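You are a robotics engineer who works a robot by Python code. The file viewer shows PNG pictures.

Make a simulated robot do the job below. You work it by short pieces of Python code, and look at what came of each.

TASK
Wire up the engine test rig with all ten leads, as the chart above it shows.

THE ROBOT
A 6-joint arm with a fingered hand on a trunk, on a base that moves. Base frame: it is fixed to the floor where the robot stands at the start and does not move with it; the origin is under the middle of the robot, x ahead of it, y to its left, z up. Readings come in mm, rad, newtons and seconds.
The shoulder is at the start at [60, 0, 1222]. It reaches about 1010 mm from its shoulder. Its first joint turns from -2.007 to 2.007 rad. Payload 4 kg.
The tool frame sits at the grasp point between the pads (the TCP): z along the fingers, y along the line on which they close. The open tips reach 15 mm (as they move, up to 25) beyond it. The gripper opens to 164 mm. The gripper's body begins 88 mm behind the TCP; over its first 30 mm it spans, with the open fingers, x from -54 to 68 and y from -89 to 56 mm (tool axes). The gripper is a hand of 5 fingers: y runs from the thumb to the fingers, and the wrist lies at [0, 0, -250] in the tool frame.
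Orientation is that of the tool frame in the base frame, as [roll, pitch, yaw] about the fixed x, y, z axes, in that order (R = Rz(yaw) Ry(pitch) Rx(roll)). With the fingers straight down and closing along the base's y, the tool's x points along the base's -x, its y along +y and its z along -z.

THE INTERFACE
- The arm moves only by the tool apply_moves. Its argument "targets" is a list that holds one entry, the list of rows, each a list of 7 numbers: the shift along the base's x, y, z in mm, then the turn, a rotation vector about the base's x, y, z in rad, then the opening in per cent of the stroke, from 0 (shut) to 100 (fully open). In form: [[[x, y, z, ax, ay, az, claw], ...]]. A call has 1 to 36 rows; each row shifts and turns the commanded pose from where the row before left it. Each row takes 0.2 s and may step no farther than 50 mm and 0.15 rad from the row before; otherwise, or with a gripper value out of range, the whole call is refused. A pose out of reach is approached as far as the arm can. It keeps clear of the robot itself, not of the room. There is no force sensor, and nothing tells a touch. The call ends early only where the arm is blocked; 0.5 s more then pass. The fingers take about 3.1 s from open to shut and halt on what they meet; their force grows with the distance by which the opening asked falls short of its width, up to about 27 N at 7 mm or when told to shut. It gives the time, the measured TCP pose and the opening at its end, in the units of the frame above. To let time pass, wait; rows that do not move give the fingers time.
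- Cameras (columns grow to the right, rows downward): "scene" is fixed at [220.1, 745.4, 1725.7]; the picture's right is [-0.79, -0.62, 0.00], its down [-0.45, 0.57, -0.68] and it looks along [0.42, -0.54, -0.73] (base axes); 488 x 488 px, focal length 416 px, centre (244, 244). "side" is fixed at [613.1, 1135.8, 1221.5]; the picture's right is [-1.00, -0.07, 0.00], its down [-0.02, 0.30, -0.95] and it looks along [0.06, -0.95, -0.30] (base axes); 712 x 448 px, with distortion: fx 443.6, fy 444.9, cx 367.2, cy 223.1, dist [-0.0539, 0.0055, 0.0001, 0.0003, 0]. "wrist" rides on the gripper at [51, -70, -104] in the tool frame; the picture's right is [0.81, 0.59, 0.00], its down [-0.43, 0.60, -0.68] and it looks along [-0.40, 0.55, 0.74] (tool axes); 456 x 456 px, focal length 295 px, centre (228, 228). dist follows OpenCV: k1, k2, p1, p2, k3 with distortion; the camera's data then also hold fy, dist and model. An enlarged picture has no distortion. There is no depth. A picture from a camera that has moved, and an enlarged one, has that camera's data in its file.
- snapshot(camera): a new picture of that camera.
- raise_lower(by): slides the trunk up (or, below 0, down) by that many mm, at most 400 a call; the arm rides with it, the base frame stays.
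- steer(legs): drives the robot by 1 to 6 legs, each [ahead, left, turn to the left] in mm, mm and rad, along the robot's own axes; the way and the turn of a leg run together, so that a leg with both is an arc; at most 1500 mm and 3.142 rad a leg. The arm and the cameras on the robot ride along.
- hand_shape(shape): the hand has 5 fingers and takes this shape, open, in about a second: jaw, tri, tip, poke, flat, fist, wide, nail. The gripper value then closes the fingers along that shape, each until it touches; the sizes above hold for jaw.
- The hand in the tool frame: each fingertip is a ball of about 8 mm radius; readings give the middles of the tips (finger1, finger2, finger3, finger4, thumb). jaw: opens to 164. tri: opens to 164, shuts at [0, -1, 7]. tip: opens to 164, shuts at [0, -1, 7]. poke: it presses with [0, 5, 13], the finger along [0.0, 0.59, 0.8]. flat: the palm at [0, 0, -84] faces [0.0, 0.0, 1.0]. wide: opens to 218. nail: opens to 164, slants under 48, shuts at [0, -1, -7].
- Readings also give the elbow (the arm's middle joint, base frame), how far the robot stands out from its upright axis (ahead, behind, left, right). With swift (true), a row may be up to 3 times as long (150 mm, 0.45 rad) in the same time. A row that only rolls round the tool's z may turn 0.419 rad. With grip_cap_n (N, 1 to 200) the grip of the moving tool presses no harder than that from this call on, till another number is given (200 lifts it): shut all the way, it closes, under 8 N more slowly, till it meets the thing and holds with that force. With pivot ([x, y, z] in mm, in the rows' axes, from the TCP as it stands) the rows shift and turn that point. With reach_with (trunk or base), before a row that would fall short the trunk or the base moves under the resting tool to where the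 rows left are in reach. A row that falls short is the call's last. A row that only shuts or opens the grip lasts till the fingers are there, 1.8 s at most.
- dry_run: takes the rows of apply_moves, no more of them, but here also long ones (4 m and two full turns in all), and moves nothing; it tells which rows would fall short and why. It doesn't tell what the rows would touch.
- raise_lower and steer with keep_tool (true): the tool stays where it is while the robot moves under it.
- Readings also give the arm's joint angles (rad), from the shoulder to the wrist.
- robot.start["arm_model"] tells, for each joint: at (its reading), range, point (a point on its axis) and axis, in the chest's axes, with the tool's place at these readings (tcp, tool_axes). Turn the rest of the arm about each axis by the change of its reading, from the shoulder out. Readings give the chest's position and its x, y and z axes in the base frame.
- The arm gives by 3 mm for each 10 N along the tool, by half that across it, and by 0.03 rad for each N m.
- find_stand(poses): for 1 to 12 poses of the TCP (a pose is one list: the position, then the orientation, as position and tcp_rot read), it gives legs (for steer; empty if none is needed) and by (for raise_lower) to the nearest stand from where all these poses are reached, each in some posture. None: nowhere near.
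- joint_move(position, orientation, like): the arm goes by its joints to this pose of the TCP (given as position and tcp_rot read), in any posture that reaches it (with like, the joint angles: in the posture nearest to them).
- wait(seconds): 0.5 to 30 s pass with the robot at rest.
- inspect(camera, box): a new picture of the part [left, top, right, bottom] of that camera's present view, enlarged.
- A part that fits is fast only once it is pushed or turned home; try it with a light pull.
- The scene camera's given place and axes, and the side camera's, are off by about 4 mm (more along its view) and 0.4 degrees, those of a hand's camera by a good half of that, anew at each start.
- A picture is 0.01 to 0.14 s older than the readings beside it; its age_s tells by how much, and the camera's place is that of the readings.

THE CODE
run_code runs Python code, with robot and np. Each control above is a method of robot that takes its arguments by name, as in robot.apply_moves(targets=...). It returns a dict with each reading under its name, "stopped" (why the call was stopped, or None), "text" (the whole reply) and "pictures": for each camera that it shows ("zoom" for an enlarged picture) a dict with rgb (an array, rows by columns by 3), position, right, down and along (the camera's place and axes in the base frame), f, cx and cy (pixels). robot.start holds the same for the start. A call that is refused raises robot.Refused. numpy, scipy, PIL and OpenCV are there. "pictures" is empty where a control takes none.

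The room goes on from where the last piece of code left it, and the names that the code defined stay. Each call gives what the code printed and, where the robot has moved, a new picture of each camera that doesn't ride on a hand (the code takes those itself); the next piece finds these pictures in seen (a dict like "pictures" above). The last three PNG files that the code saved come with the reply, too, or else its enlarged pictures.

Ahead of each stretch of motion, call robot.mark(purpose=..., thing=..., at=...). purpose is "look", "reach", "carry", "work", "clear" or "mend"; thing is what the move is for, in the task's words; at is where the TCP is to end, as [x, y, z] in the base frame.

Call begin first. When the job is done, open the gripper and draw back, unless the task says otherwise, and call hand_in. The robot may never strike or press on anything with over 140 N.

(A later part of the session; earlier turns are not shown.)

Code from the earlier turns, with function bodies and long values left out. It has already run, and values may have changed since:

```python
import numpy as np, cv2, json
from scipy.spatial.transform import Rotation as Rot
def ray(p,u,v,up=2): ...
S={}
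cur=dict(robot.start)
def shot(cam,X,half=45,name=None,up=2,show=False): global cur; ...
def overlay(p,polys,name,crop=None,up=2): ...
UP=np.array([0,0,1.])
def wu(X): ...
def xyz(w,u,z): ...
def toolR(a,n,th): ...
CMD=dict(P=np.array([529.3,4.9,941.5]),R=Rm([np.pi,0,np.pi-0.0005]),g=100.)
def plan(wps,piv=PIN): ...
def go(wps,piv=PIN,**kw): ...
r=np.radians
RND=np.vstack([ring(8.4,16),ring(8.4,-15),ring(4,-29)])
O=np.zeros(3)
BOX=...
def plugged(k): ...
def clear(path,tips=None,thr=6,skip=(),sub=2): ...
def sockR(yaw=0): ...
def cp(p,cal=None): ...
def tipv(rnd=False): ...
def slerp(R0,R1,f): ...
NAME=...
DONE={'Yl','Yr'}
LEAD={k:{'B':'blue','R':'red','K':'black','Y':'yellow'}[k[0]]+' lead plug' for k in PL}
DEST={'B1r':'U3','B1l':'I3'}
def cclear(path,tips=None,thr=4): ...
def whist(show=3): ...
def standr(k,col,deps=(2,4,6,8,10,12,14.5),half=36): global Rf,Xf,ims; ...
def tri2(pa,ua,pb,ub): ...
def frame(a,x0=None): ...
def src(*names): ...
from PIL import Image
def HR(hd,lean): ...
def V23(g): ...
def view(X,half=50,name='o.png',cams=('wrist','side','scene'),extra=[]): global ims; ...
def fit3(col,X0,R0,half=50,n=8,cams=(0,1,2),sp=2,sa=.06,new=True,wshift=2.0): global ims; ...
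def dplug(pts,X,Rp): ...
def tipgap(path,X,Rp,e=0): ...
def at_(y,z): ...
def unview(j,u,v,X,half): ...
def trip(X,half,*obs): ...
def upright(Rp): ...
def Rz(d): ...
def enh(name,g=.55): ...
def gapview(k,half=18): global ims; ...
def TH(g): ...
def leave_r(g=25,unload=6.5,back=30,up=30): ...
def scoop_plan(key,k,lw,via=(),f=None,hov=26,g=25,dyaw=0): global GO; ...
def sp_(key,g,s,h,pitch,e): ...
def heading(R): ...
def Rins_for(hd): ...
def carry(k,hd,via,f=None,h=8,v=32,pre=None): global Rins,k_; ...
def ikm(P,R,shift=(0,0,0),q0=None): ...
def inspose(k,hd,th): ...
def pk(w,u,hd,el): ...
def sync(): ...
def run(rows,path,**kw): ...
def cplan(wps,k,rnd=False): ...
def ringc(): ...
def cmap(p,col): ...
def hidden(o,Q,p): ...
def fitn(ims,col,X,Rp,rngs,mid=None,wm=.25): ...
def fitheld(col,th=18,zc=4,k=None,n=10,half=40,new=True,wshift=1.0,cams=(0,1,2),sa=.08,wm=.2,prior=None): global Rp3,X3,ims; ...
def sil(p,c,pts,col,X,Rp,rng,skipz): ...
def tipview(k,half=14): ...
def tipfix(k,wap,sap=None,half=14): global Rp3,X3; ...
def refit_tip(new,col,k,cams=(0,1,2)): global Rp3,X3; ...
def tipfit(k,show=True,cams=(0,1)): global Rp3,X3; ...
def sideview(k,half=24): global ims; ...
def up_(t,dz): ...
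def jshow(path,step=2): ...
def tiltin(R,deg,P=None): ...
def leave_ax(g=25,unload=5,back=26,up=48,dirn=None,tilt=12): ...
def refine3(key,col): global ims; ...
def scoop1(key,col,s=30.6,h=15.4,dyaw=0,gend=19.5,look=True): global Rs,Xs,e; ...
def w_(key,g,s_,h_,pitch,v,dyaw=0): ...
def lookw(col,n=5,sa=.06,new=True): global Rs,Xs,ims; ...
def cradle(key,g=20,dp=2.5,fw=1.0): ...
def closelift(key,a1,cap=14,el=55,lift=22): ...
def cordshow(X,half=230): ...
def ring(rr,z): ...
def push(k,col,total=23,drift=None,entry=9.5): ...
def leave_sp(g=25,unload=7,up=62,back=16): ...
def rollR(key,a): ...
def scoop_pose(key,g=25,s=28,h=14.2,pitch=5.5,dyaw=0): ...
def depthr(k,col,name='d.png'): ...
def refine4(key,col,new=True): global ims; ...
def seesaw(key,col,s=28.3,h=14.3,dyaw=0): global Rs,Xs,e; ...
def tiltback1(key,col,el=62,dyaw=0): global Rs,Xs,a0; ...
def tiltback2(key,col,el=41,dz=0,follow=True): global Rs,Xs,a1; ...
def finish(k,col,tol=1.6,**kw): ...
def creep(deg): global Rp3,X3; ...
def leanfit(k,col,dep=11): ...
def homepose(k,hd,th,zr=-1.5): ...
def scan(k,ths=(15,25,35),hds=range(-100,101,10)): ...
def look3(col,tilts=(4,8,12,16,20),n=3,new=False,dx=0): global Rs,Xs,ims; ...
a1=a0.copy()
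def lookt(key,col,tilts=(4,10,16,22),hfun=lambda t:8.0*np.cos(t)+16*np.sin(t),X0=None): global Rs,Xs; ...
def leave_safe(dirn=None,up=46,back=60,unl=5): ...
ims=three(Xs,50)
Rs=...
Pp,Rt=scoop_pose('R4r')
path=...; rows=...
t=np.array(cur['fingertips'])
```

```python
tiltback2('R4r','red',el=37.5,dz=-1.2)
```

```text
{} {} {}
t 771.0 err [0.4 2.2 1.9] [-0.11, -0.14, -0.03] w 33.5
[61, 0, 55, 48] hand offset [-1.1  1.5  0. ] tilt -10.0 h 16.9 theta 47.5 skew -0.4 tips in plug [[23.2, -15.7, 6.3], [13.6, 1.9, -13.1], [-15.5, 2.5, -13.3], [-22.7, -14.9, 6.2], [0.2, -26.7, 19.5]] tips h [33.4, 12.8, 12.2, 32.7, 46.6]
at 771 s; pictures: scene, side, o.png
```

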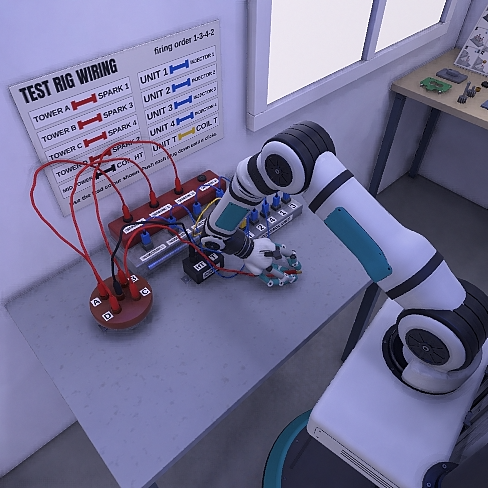

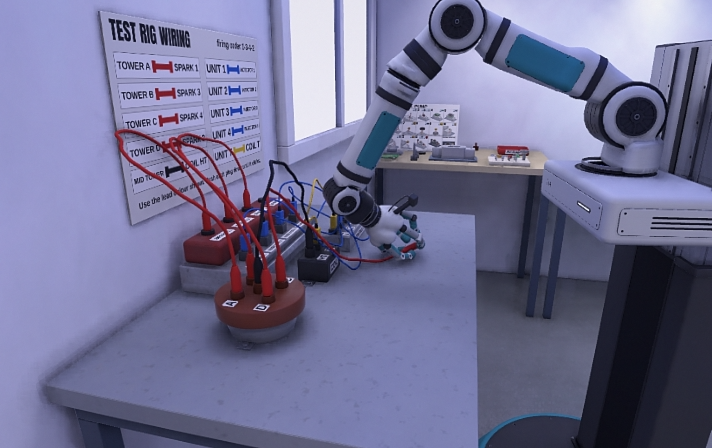

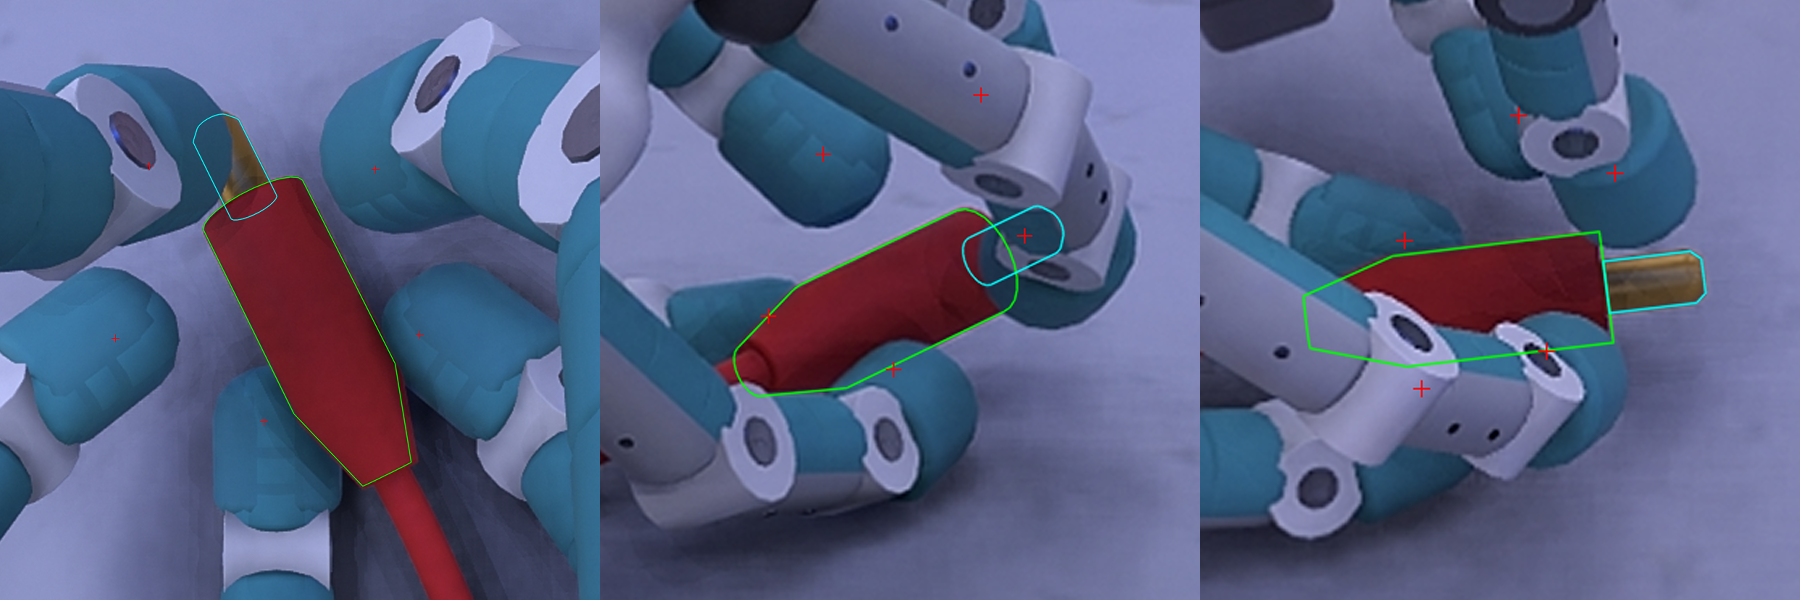

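```python
key='R4r';P0=CMD['P'].copy()
go([(P0+[0,0,.5],None,15,5),(P0+[0,0,2.5],None,10,5),(P0+[0,0,4],None,5,5),(None,None,5,5)],O,grip_cap_n=14);print(cur['fingertips'])
robot.mark(purpose='carry',thing=LEAD[key]+' to '+NAME[DEST[key]],at=(S[DEST[key]]+[0,0,40]).round(0).tolist())
go([(CMD['P']+[0,0,32]-a1*3,toolR(a1,-UP,r(55)),None,11)],O);print(cur['fingertips']);DONE.add(key)
fitheld('red',29,3,wshift=1,n=6,sa=.1)
k='S4';R0=CMD['R'].copy();Rins=Rins_for(18)
wps=[(xyz(545,160,920),slerp(R0,Rins,.25),None,30),(xyz(575,145,1030),slerp(R0,Rins,.55),None,40),(xyz(670,130,1120),slerp(R0,Rins,.85),None,42),(xyz(800,132,1125),Rins,None,42)]
rows,path=plan(wps,tipv(True));t=np.array(cur['fingertips']);print(len(rows),clear(path,t,8),cclear(path,t))
```

```text
t 772.9 err [ 0.2  1.2 -0.4] [-0.04, -0.23, -0.03] w 29.2
[[12.0, -4.5, 2.0], [12.0, 11.0, 3.3], [-10.5, 11.0, 2.6], [-12.7, -3.8, 1.8], [0.5, -15.7, 3.0]]
t 774.0 err [1.2 1.9 0.7] [0.12, -0.15, 0.03] w 29.1
[[11.3, -4.0, 0.7], [11.1, 10.7, 2.7], [-11.3, 12.3, 3.5], [-12.7, -3.8, 1.8], [0.5, -15.7, 3.0]]
[59, 18, 23, 0, 19, 36] [533.7 152.  850.7] [-35.4 -42.5] | [59, 18, 23, 0, 19, 36] [533.7 152.  850.7] [-35.4 -42.5] | [60, 18, 23, 0, 17, 36] [533.7 152.  850.7] [-35.4 -42.5] | 
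theta 40.2 skew -2.7 tips in plug [[11.0, -7.1, -4.7], [10.5, 5.4, -12.6], [-11.9, 7.1, -12.0], [-12.9, -6.3, -2.8], [0.7, -14.6, 5.1]]
15 {} {}
at 774 s; pictures: scene, side, o.png
```

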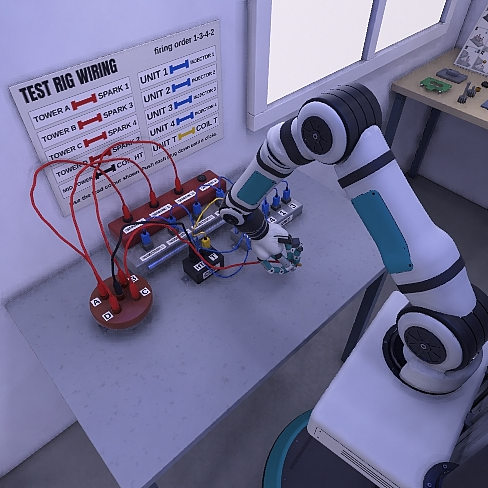

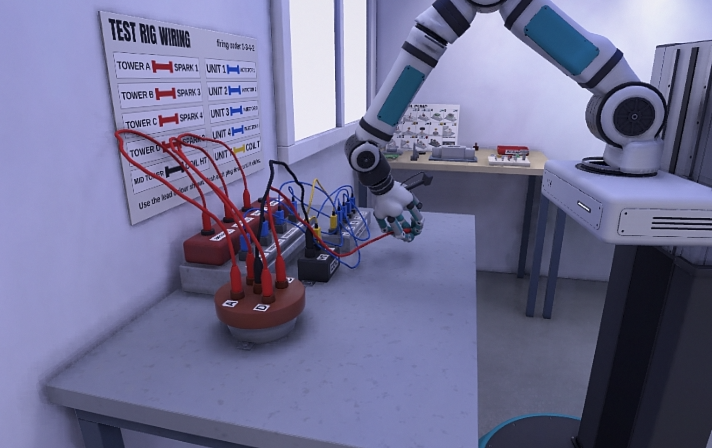

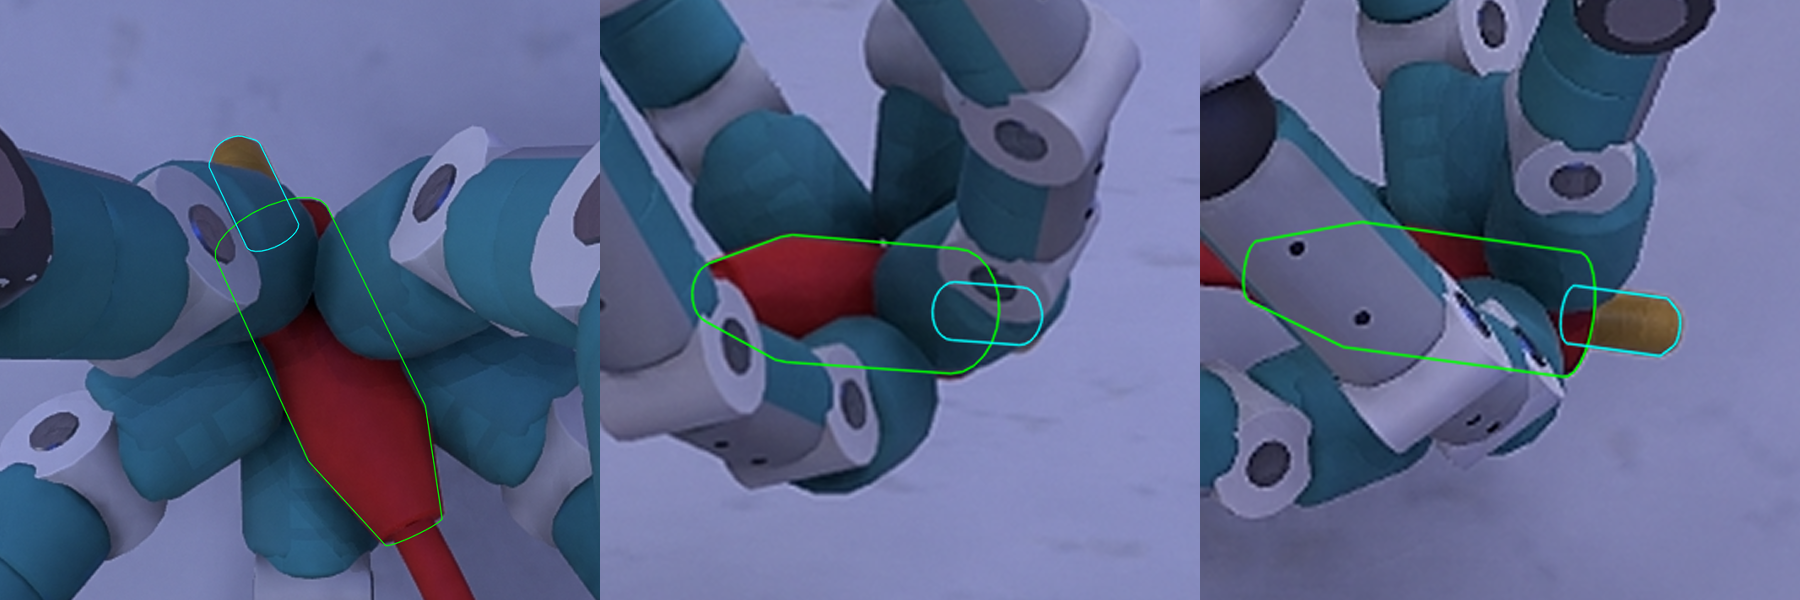

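```python
Rins=Rot.from_rotvec(np.zeros(3)).as_matrix()@Rins_for(30);Rv=slerp(R0,Rins,.93)
wps=[(xyz(545,160,920),slerp(R0,Rins,.25),None,30),(xyz(580,150,1030),slerp(R0,Rins,.5),None,40),(xyz(680,140,1120),slerp(R0,Rins,.78),None,42),(xyz(810,140,1125),Rv,None,42)]
rows,path=plan(wps,tipv(True));d=robot.dry_run(targets=[rows])['text'];print(len(rows),clear(path,t,8),cclear(path,t),d[:30]);jshow(path)
if d.startswith('every'):
    run(rows,path);print(cur['fingertips']);fitheld('red',prior=True,wshift=1,n=5);cordshow(xyz(820,380,1050),260)
```

```text
14 {} {} every row is in reach
fingerti
max step 7.0 at 4 J5 [56.0, 50.0, 52.0, 54.0, 57.0, 58.0, 58.0] J4 [-27.0, -18.0, -5.0, 8.0, 19.0, 27.0, 33.0] J6 end -72.0 J3 max 116.0
t 777.4 err [-0.5 -0.2  1.5] [0.0, -0.11, 0.14] w 29.2
[[11.3, -4.0, 0.7], [11.5, 12.0, 4.5], [-11.3, 12.3, 3.5], [-12.7, -2.9, 2.1], [-0.5, -15.6, 3.1]]
[45, 10, 66, 34, 31, 25] [ 810.8  139.2 1123.7] [ 0.1 -2.9] | [45, 10, 66, 34, 31, 25] [ 810.8  139.2 1123.7] [ 0.1 -2.9] | [42, 10, 65, 34, 32, 26] [ 810.8  139.2 1123.7] [ 0.1 -2.8] | 
theta 36.4 skew -4.3 tips in plug [[10.5, -5.8, -5.8], [10.2, 9.3, -12.3], [-12.6, 8.9, -11.5], [-13.4, -4.1, -3.6], [-0.6, -13.8, 3.8]]
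at 778 s; pictures: scene, side, o.png, cside.png, cscene.png
```

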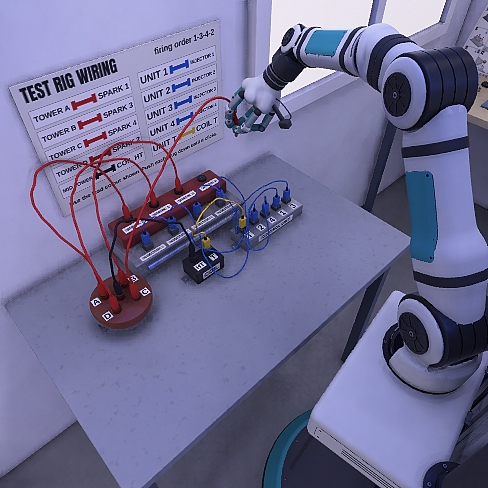

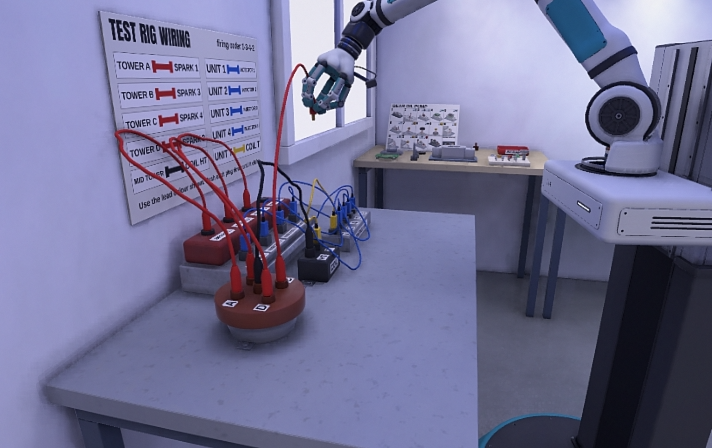

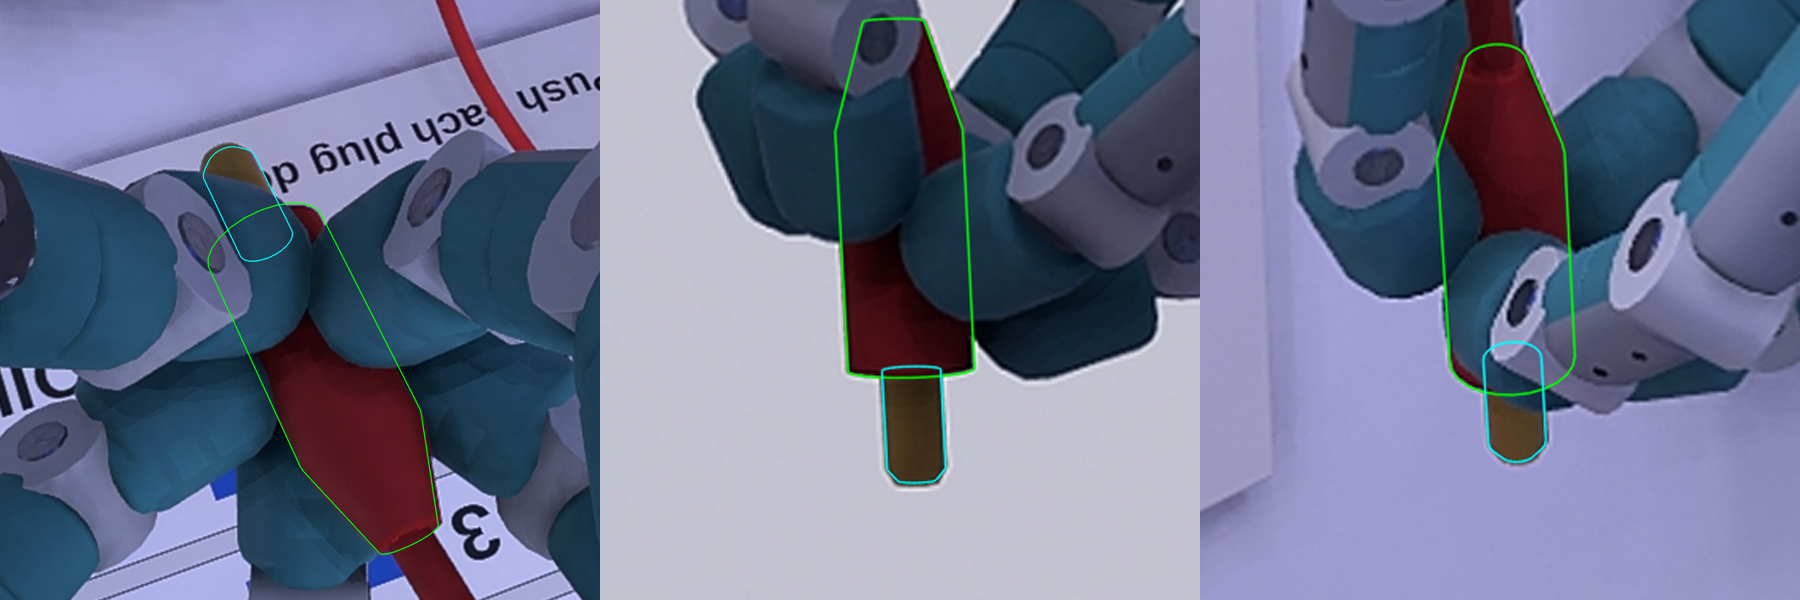

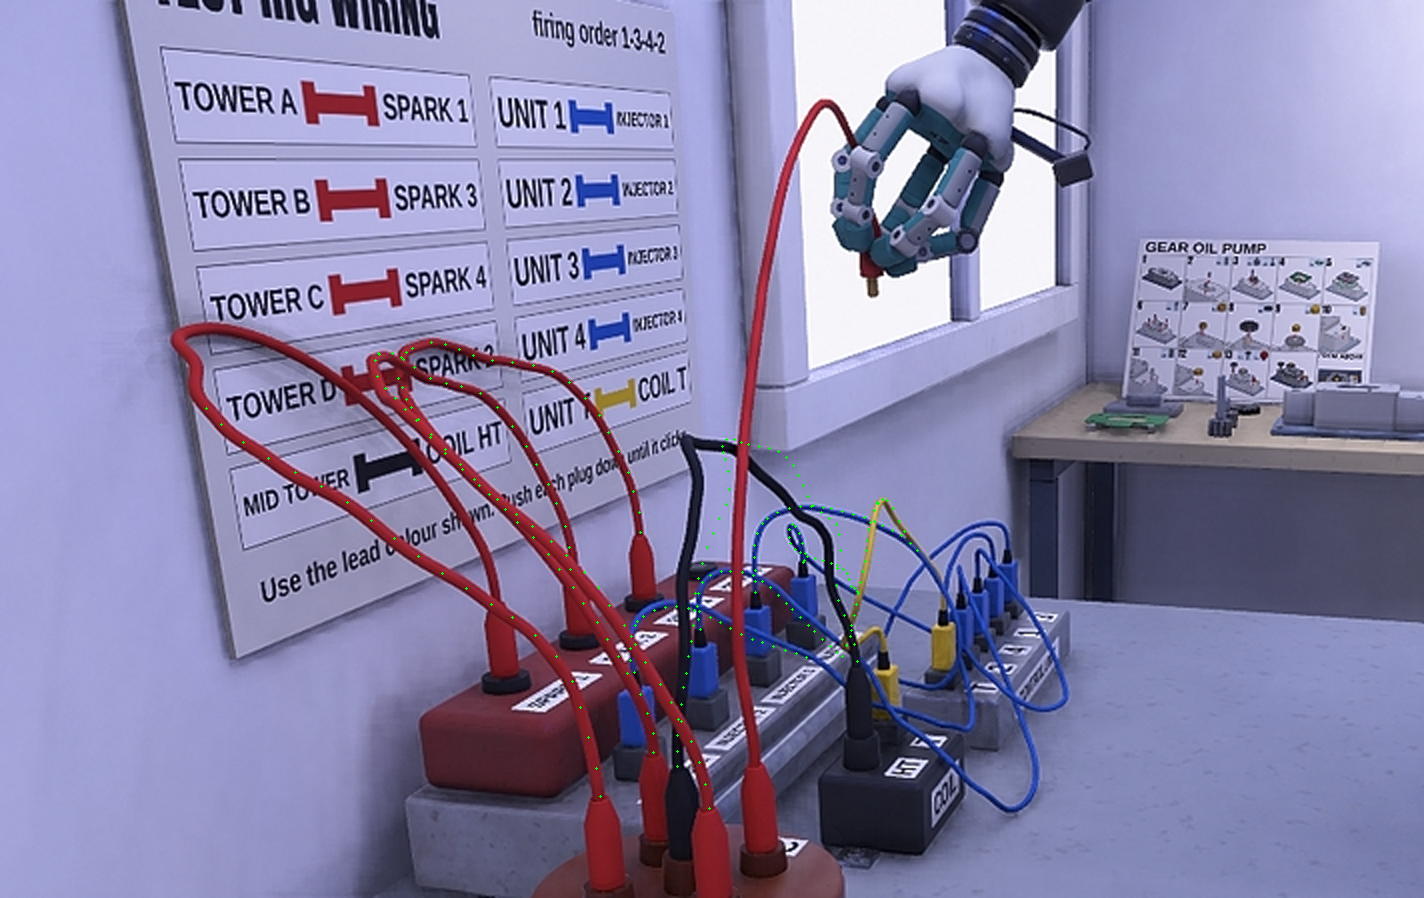

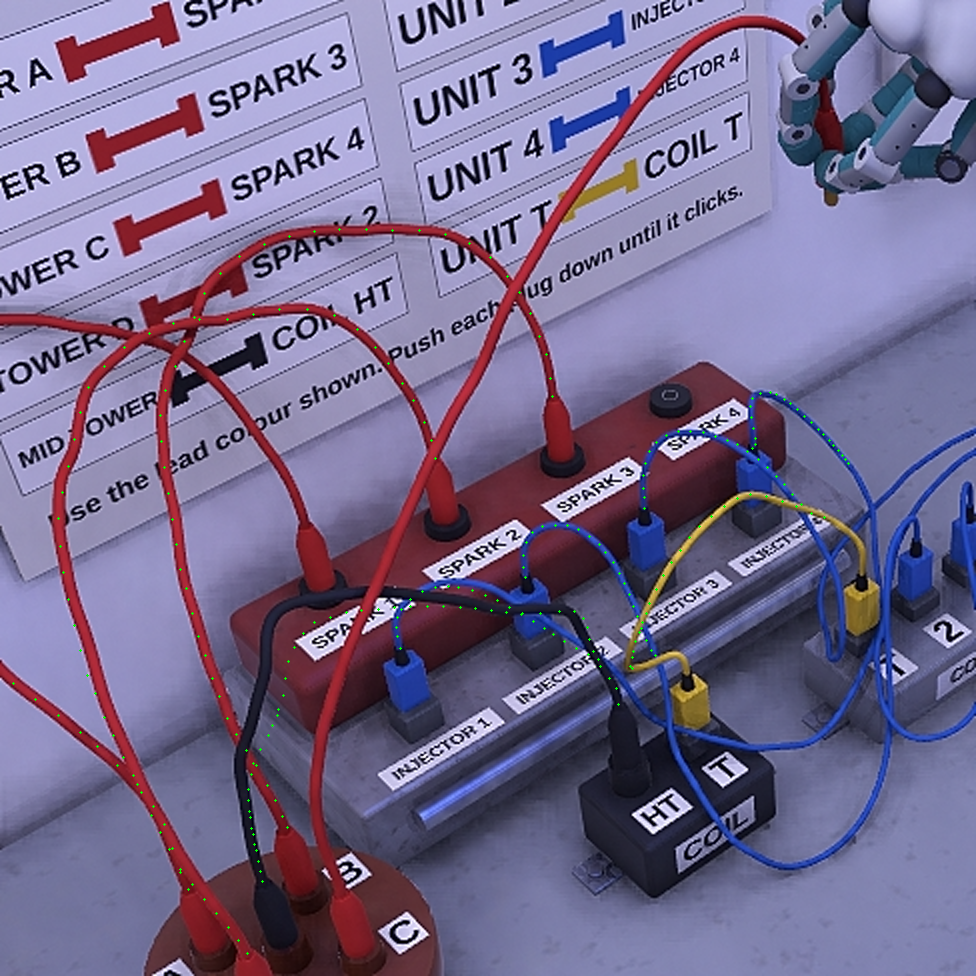

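```python
print({q:np.round(v,0).tolist() for q,v in BOX.items() if not q.startswith(('p','s')) or q=='sill'})
t=np.array(cur['fingertips'])
for hd in(0,10,20,30,40):
    Rins=Rins_for(hd);pp=[(S[k]+[0,0,z]-Rins@tipv(True),Rins,0) for z in(-15,-5,10,30)];print(hd,clear(pp,t,8,sub=1),cclear(pp,t),ikm(*pp[0][:2])[0].round(0))
b=dict(robot.start['pictures']['side']);b['cam']='side';s_=dict(robot.start['pictures']['scene']);s_['cam']='scene'
o1,d1=ray(cp(b),575,328,2);o2,d2=ray(cp(s_),505,262,2);tt=np.linalg.lstsq(np.stack([d1,-d2],1),o2-o1,rcond=None)[0];print(wu(o1+tt[0]*d1),wu(o2+tt[1]*d2))
```

```text
{'table': [[390.0, -215.0, 700.0], [1010.0, 805.0, 799.0]], 'wall': [[1008.0, -501.0, 700.0], [1098.0, 999.0, 1500.0]], 'cover': [[894.0, 106.0, 861.0], [983.0, 483.0, 911.0]], 'block': [[826.0, 96.0, 800.0], [990.0, 493.0, 861.0]], 'rail': [[811.0, 119.0, 834.0], [827.0, 467.0, 851.0]], 'coil': [[703.0, 284.0, 800.0], [772.0, 384.0, 849.0]], 'unit': [[705.0, -52.0, 800.0], [779.0, 197.0, 838.0]]}
0 {'cover/f5.5': (7.7, 0), 'sS4/f5.7': (1.2, 0)} {'B3/cam': (-10.5, 0), 'B4/f5': (-8.9, 0)} 54.0
10 {'cover/f5.5': (7.7, 0), 'sS4/f5.7': (1.2, 0)} {'B4/f5': (-7.5, 1)} 47.0
20 {'cover/f5.5': (7.7, 0), 'sS4/f5.7': (1.2, 0)} {'B4/f5': (-8.1, 0)} 38.0
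30 {'cover/f5.5': (7.7, 0), 'sS4/f5.7': (1.2, 0)} {'B4/f5': (-6.1, 0)} 28.0
40 {'cover/f5.5': (7.7, 0), 'sS4/f5.7': (1.2, 0)} {'B4/f5': (2.2, 0)} 15.0
[982.  -86.9 966.1] [982.4 -86.8 966.4]
at 778 s; pictures: none, as the robot has not moved
```

```python
creep(1);Rins=Rins_for(31)
wps=[(xyz(915,153,1035),Rins,None,38),(S[k]+[0,0,50],Rins,None,26),(S[k]+[0,0,12],Rins,None,14)]
rows,path=cplan(wps,k,True)
run(rows,path);print(cur['fingertips']);fitheld('red',k=k,prior=True,wm=.02,n=4);tipfit(k)
```

```text
10 rows; path {} {} | home {'sS4/f5.7': (1.5, 0)}
t 781.3 err [0.2 2.  0.8] [0.16, -0.29, 0.07] w 30.0
[[13.3, -5.0, 2.0], [11.7, 11.0, 3.9], [-11.3, 12.3, 3.5], [-13.8, -3.8, 1.7], [0.5, -16.2, 4.1]]
wrist [-0.1 -2.3] 0.22; side [-0.1 -0.1] 0.15; scene [-0.  0.] 0.2; 
[39, 14, 28, 25, 42, 17] [ 0.4  0.1 12.6] [0.8 0.7] | [39, 14, 28, 25, 41, 17] [ 0.4  0.1 12.6] [0.8 0.7] | [41, 14, 28, 23, 43, 14] [ 0.4  0.1 12.6] [0.8 0.7] | 
theta 34.5 skew -4.1 tips in plug [[14.6, -4.1, -3.2], [12.5, 10.2, -10.6], [-10.6, 11.0, -10.0], [-12.5, -3.2, -2.2], [2.4, -12.1, 5.8]]
tip-socket (w,u,z) [ 0.4  0.1 12.6] lean w,u deg [0.8 0.7] 
pin [14, 25] moved [ 0.1 -0.3 -0.4] tip-socket (w,u,z) [ 0.6 -0.2 12.2] lean w,u deg [1.  0.4]
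at 781 s; pictures: scene, side, o.png, t.png
```

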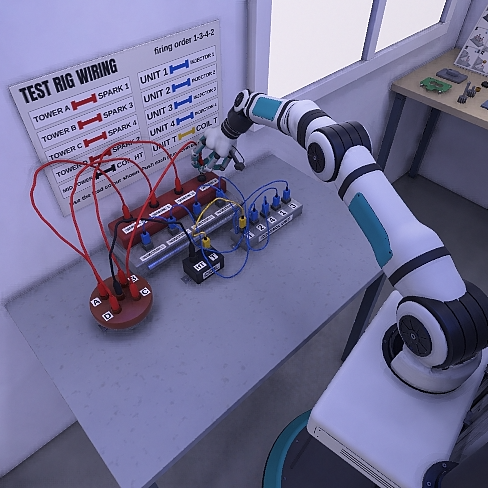

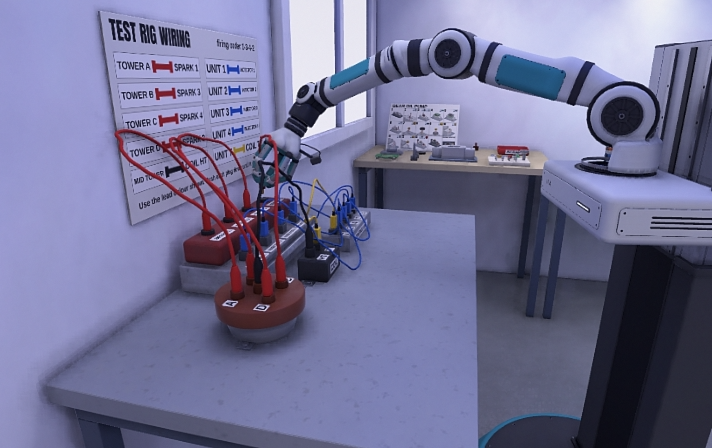

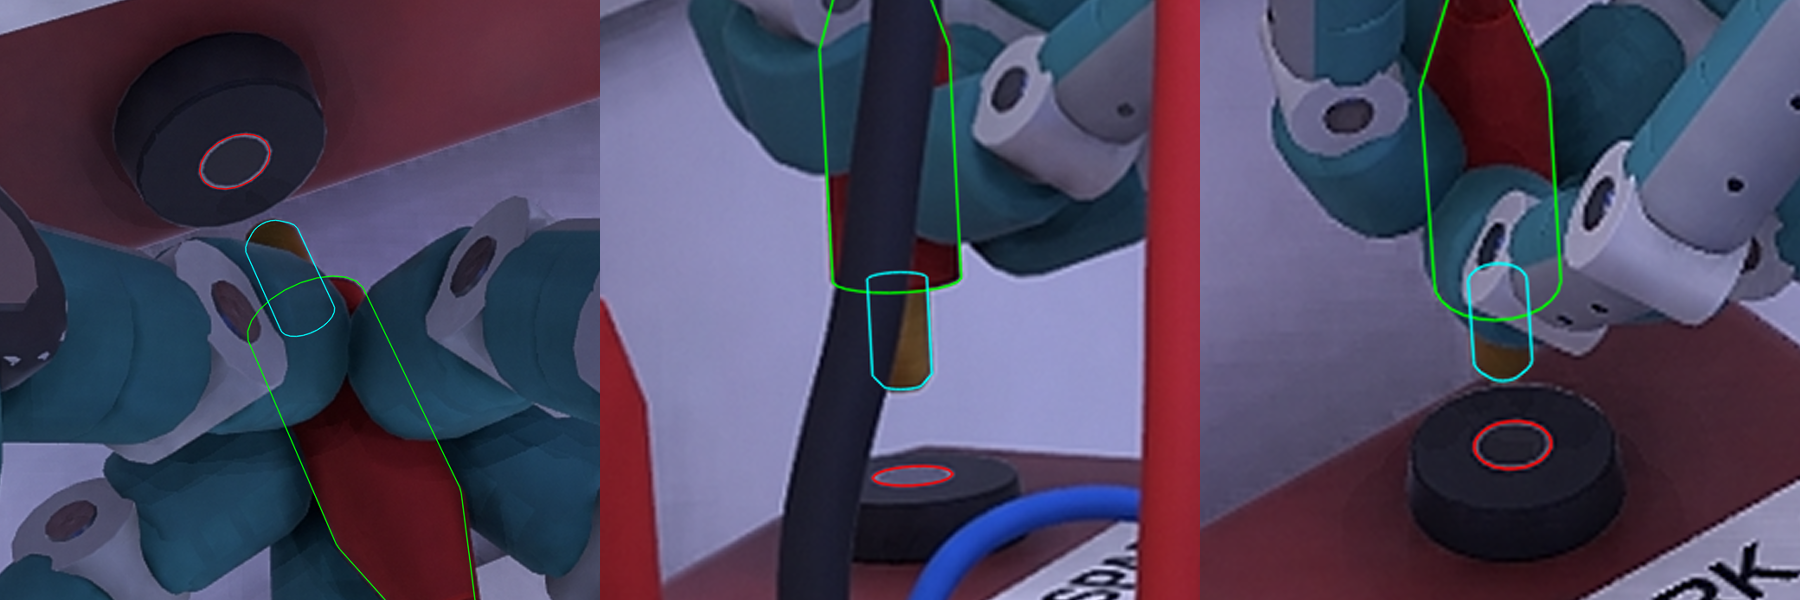

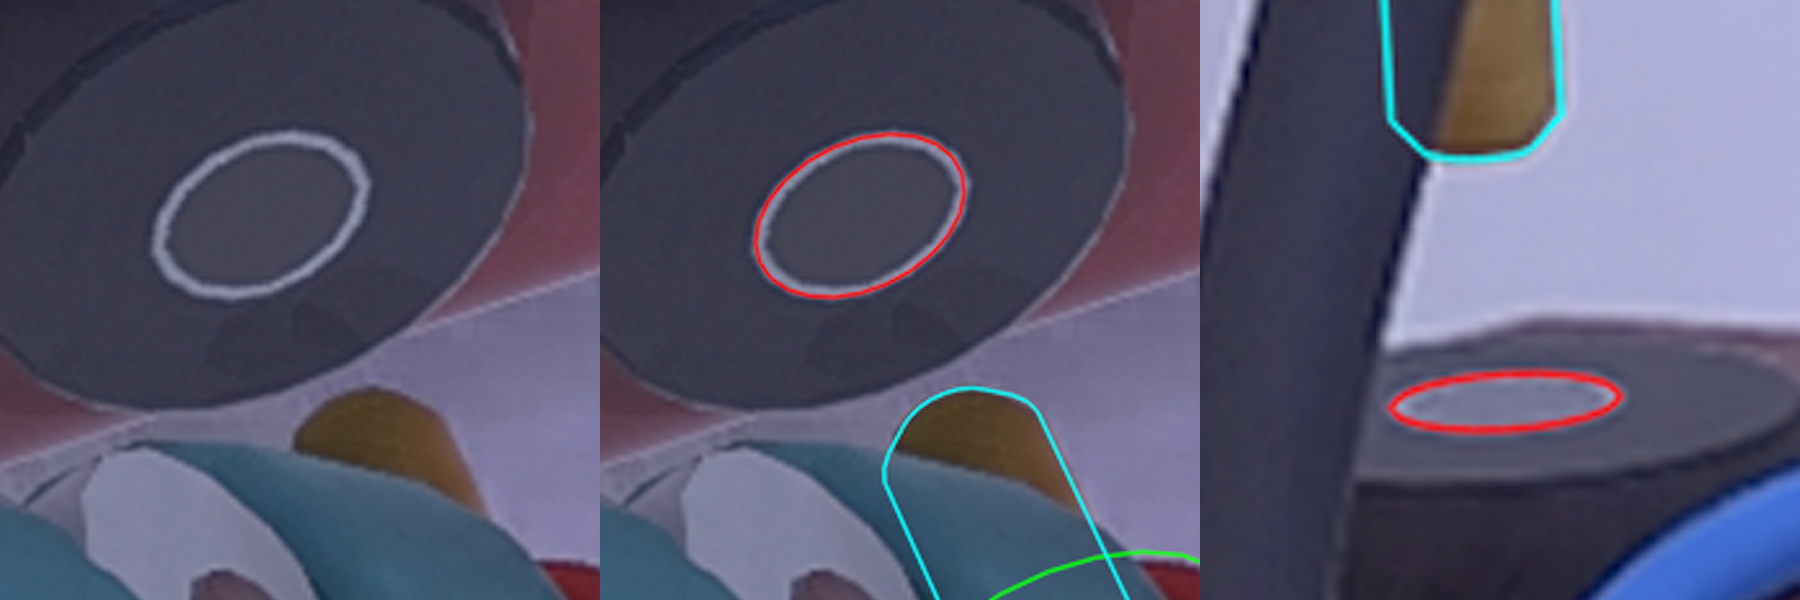

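```python
finish(k,'red')
```

```text
clear {} home {'sS4/f5.7': (3.4, 0)}
t 782.3 err [0.  2.7 1.8] [0.35, -0.15, 0.04] w 29.5
wrist [ 0.4 -1.3] 0.17; side [-0.2 -0.1] 0.14; scene [-0.  0.] 0.15; 
[56, 15, 26, 23, 38, 19] [0.5 0.6 3.3] [0.2 0.7] | [53, 16, 27, 24, 37, 18] [0.5 0.6 3.2] [0.2 0.7] | 
theta 34.0 skew -4.3 tips in plug [[14.0, -4.1, -4.2], [13.3, 10.0, -11.9], [-9.8, 10.8, -11.2], [-11.7, -3.5, -3.6], [3.6, -12.2, 2.0]]
tip-socket (w,u,z) [0.5 0.6 3.3] lean w,u deg [0.2 0.7] 
pin [15, 33] moved [ 0.1 -0.3 -0.5] tip-socket (w,u,z) [0.6 0.4 2.7] lean w,u deg [0.3 0.4] 
clear {}
t 783.8 err [1.5 2.  1.2] [0.29, -0.13, 0.02] w 29.6
t 785.6 err [-1.7 -0.6  6.1] [0.03, -0.25, -0.09] w 28.6
[[10.3, -2.9, 1.1], [11.3, 9.4, 3.3], [-11.4, 10.9, 2.6], [-12.7, -2.7, 0.5], [-0.6, -12.5, 1.2]] -8.6
at 786 s; pictures: scene, side, t.png, o.png
```

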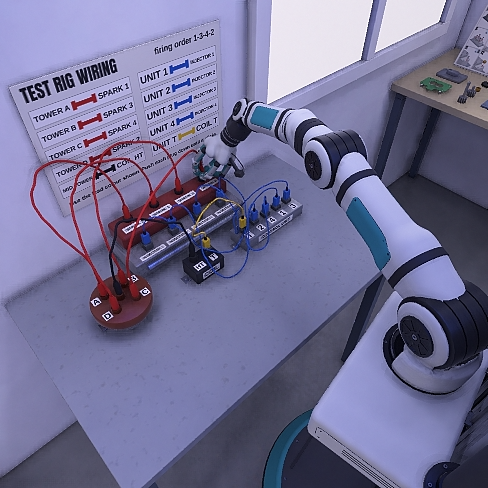

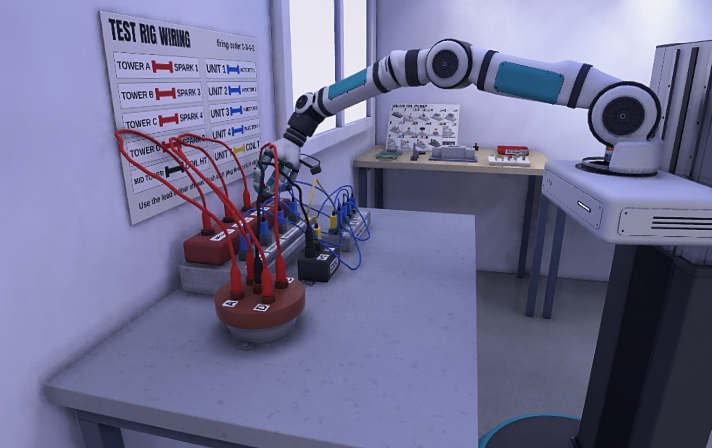

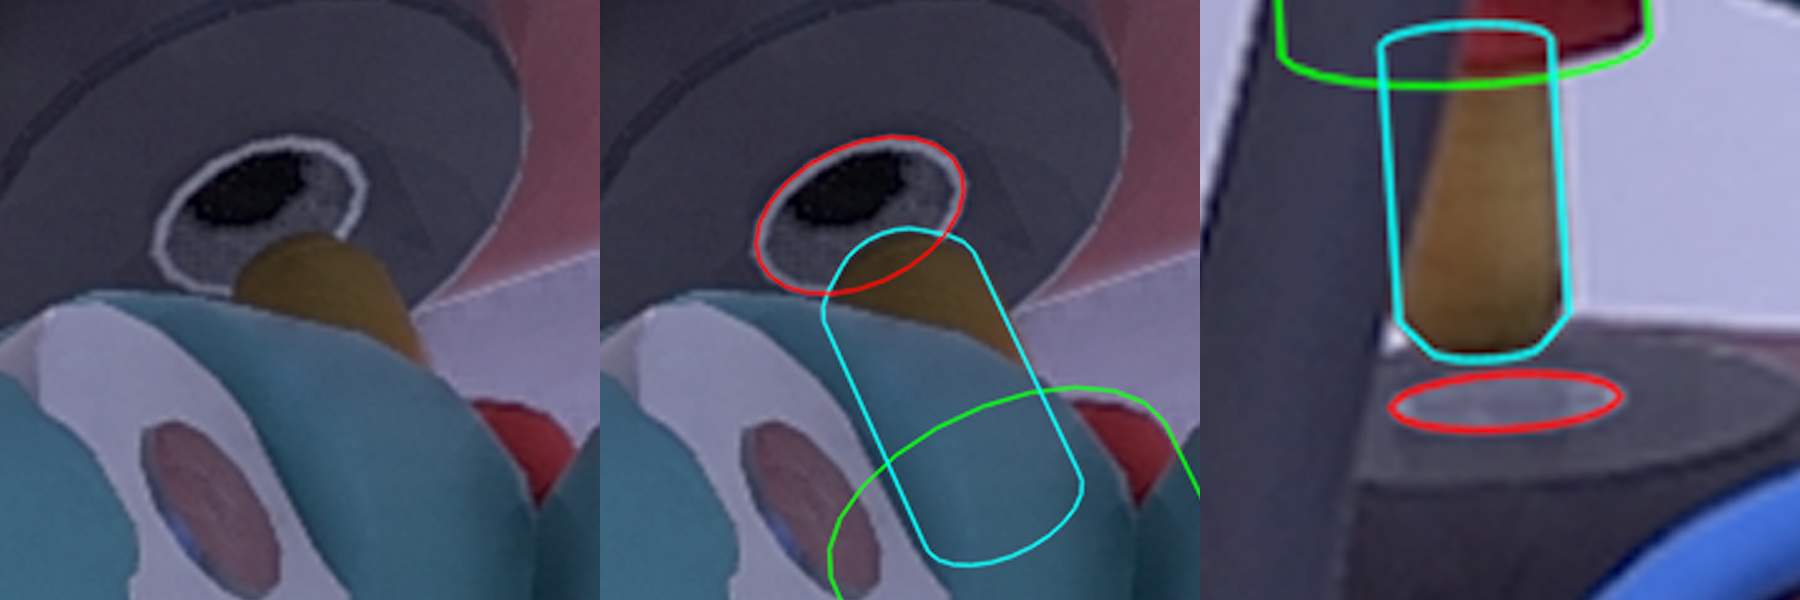

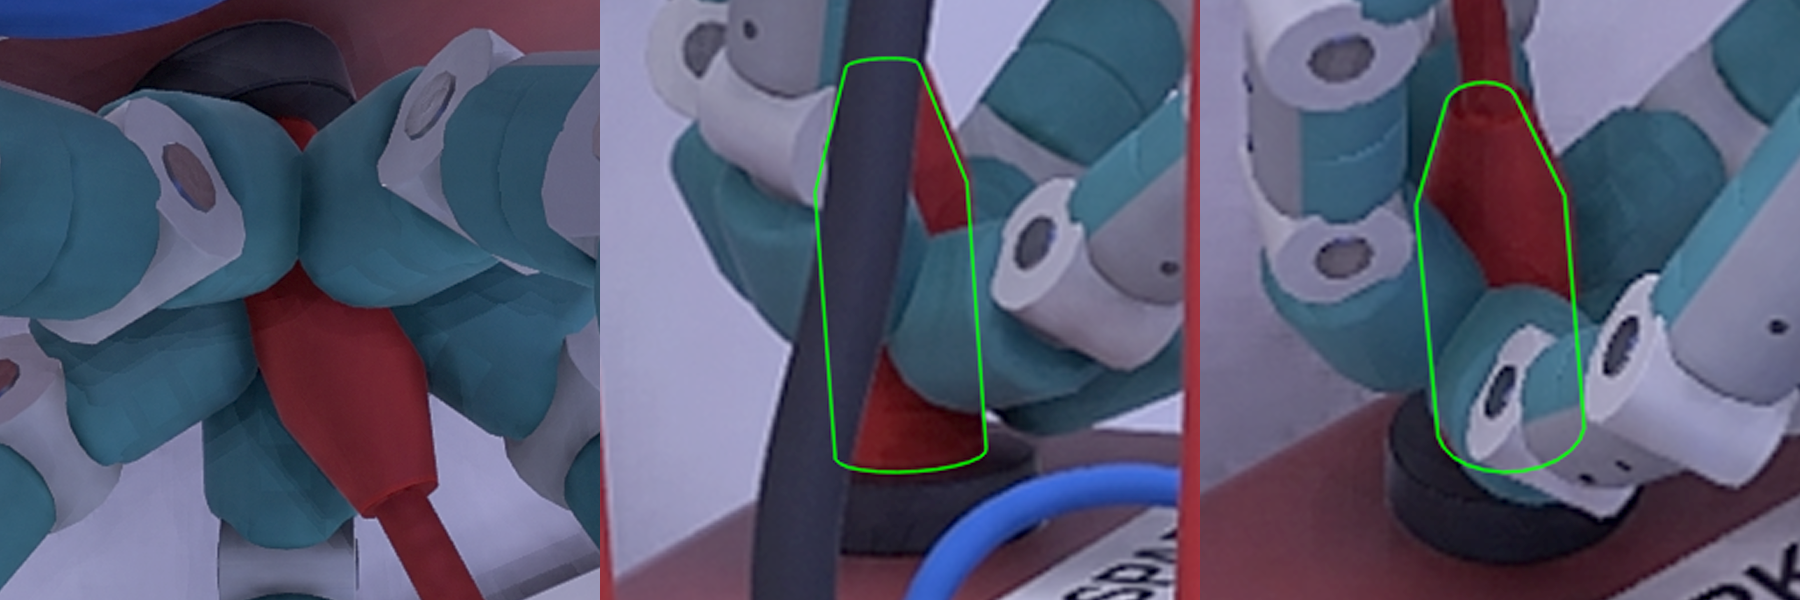

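```python
leanfit(k,'red',14);plugged(k)
o=overlay(ims[1],[(RND@sockR().T+S[k]+[0,0,16],(0,255,0))],None,(S[k]+[0,0,2],15));Image.fromarray(o).save('d.png');enh('d.png',.6)
hv=CMD['R'][:,1]*[1,1,0];hv/=np.linalg.norm(hv)
lw=leave_safe(unl=4,up=70,back=36);lw[0]=(lw[0][0],None,0,7);lw[3]=(lw[3][0]+hv*1+[0,0,6],None,22,13);lw[4]=(lw[4][0]+hv*8,None,25,17)
rows,path=plan(lw,O);print(len(rows),clear(path[1:],None,4),cclear(path[1:]))
```

```text
[57, 46, 23] top leans (w,u) deg [-1.9  1.2] depth 14.6
11 {'cover/f5.7': (-2.5, 0), 'sS4/f4.7': (2.2, 0), 'sS4/f5.7': (-4.0, 0), 'pS4/f5.7': (0.5, 0.5)} {'B4/f5': (-8.5, 0)}
at 786 s; pictures: d.png
```

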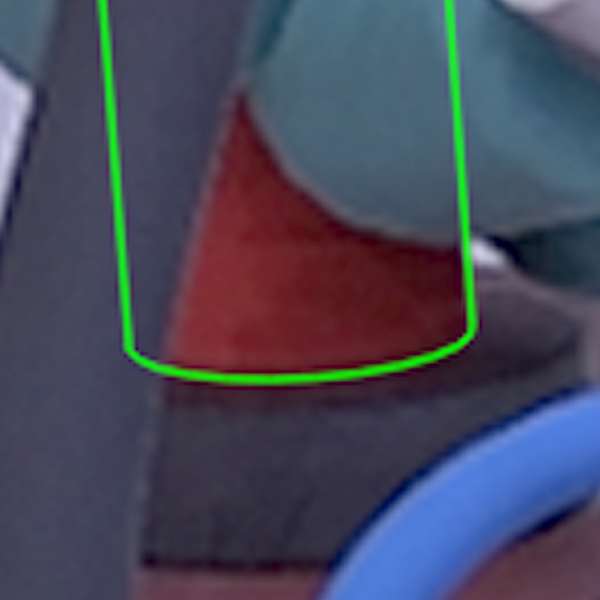

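```python
zc=CMD['R'][:,2]*[1,1,0];Pq=CMD['P']+[0,0,4.5]-zc*2;R0=CMD['R'].copy()
Rend=HR(10,20);Pend=xyz(600,170,1090)
lw=[(Pq,None,0,7),(Pq+[0,0,1.2],None,18,5),(Pq+[0,0,2.6],None,19,5),(Pq+[0,0,5],None,19,5),(Pq+[0,0,10]-hv,None,20,6),(Pq+[0,0,32]-3*hv,None,22,12),(Pq+[0,0,66]-16*hv,None,25,18),(Pq+[0,0,92]-50*hv,None,27,24),(xyz(770,130,1095),slerp(R0,Rend,.4),45,42),(Pend,Rend,100,42)]
rows,path=plan(lw,O);c=clear(path[3:],None,4);d=robot.dry_run(targets=[rows])['text'];print(len(rows),c,cclear(path[4:]),d[:30]);jshow(path)
```

```text
21 {'cover/f5.7': (3.0, 0), 'sS4/f5.7': (-1.9, 0), 'pS4/f5.7': (0.5, 0)} {'B4/f5': (-0.5, 0)} every row is in reach
fingerti
max step 12.0 at 11 J5 [56.0, 56.0, 56.0, 57.0, 58.0, 58.0, 54.0, 50.0, 46.0, 42.0, 40.0] J4 [35.0, 35.0, 35.0, 34.0, 34.0, 35.0, 35.0, 32.0, 28.0, 23.0, 16.0] J6 end -41.0 J3 max 124.0
at 786 s; pictures: scene, side
```

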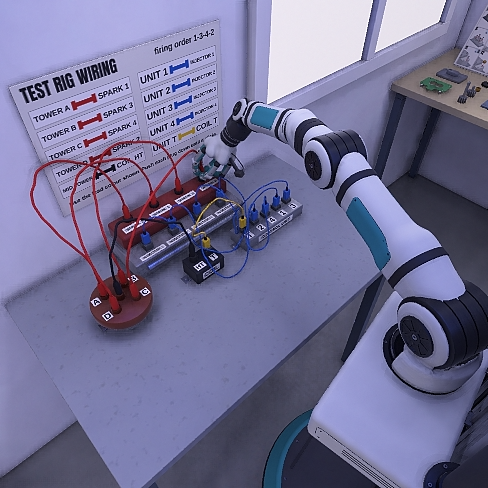

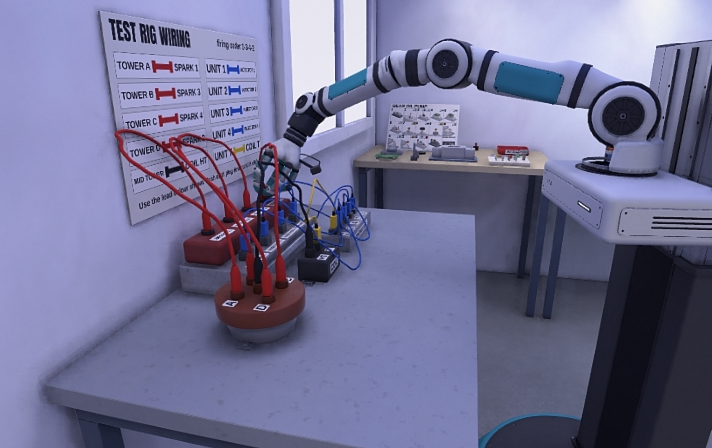

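```python
robot.mark(purpose='clear',thing='plug in SPARK 4',at=Pend.round(0).tolist())
run(rows,path)
o=[]
for kk,cc in(('A','red'),('B','red'),('C','red'),('D','red'),('M','black'),('HT','black'),('S1','red'),('S2','red'),('S3','red'),('S4','red')):
    depthr(kk,cc,None);row=[]
    for cam in('side','scene'):
        p=shot(cam,S[kk]+[0,0,20],45);row.append(cv2.resize(overlay(p,[(RND@sockR().T+S[kk]+[0,0,16],(0,255,0))],None,(S[kk]+[0,0,18],32)),(380,380),interpolation=cv2.INTER_AREA))
    o.append(np.vstack(row))
Image.fromarray(np.hstack(o[:5])).save('a.png');Image.fromarray(np.hstack(o[5:])).save('b.png');enh('a.png',.65);enh('b.png',.65)
```

```text
t 791.0 err [-0.6  0.6 -0.1] [-0.11, -0.2, 0.13] w 138.2
A [114, 0, 47, 0] tip-socket (w,u,z) [ -0.7   0.7 -13.8] lean w,u deg [-0.8  0.8] 
B [69, 0, 83, 0] tip-socket (w,u,z) [ -0.1   0.2 -13.3] lean w,u deg [-1.1  0.4] 
C [110, 0, 83, 0] tip-socket (w,u,z) [ -0.2   0.2 -13.3] lean w,u deg [-1.2  0. ] 
D [81, 0, 81, 0] tip-socket (w,u,z) [ -0.8   0.6 -14.3] lean w,u deg [-2.   0.9] 
M [89, 0, 108, 0] tip-socket (w,u,z) [ -0.4   0.3 -14.3] lean w,u deg [-0.5  0.4] 
HT [95, 0, 60, 0] tip-socket (w,u,z) [  0.   -0.  -13.7] lean w,u deg [-0.9 -0.2] 
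S1 [97, 0, 88, 0] tip-socket (w,u,z) [ -0.4   0.3 -13.9] lean w,u deg [-1.3  0.5] 
S2 [69, 0, 89, 0] tip-socket (w,u,z) [ -0.3   0.3 -14.7] lean w,u deg [-1.2  0.9] 
S3 [130, 0, 115, 0] tip-socket (w,u,z) [ -0.3   0.2 -14.4] lean w,u deg [-0.2  0.3] 
S4 [129, 0, 124, 0] tip-socket (w,u,z) [ -0.3   0.5 -14.5] lean w,u deg [-0.7  0.7]
at 791 s; pictures: scene, side, a.png, b.png
```

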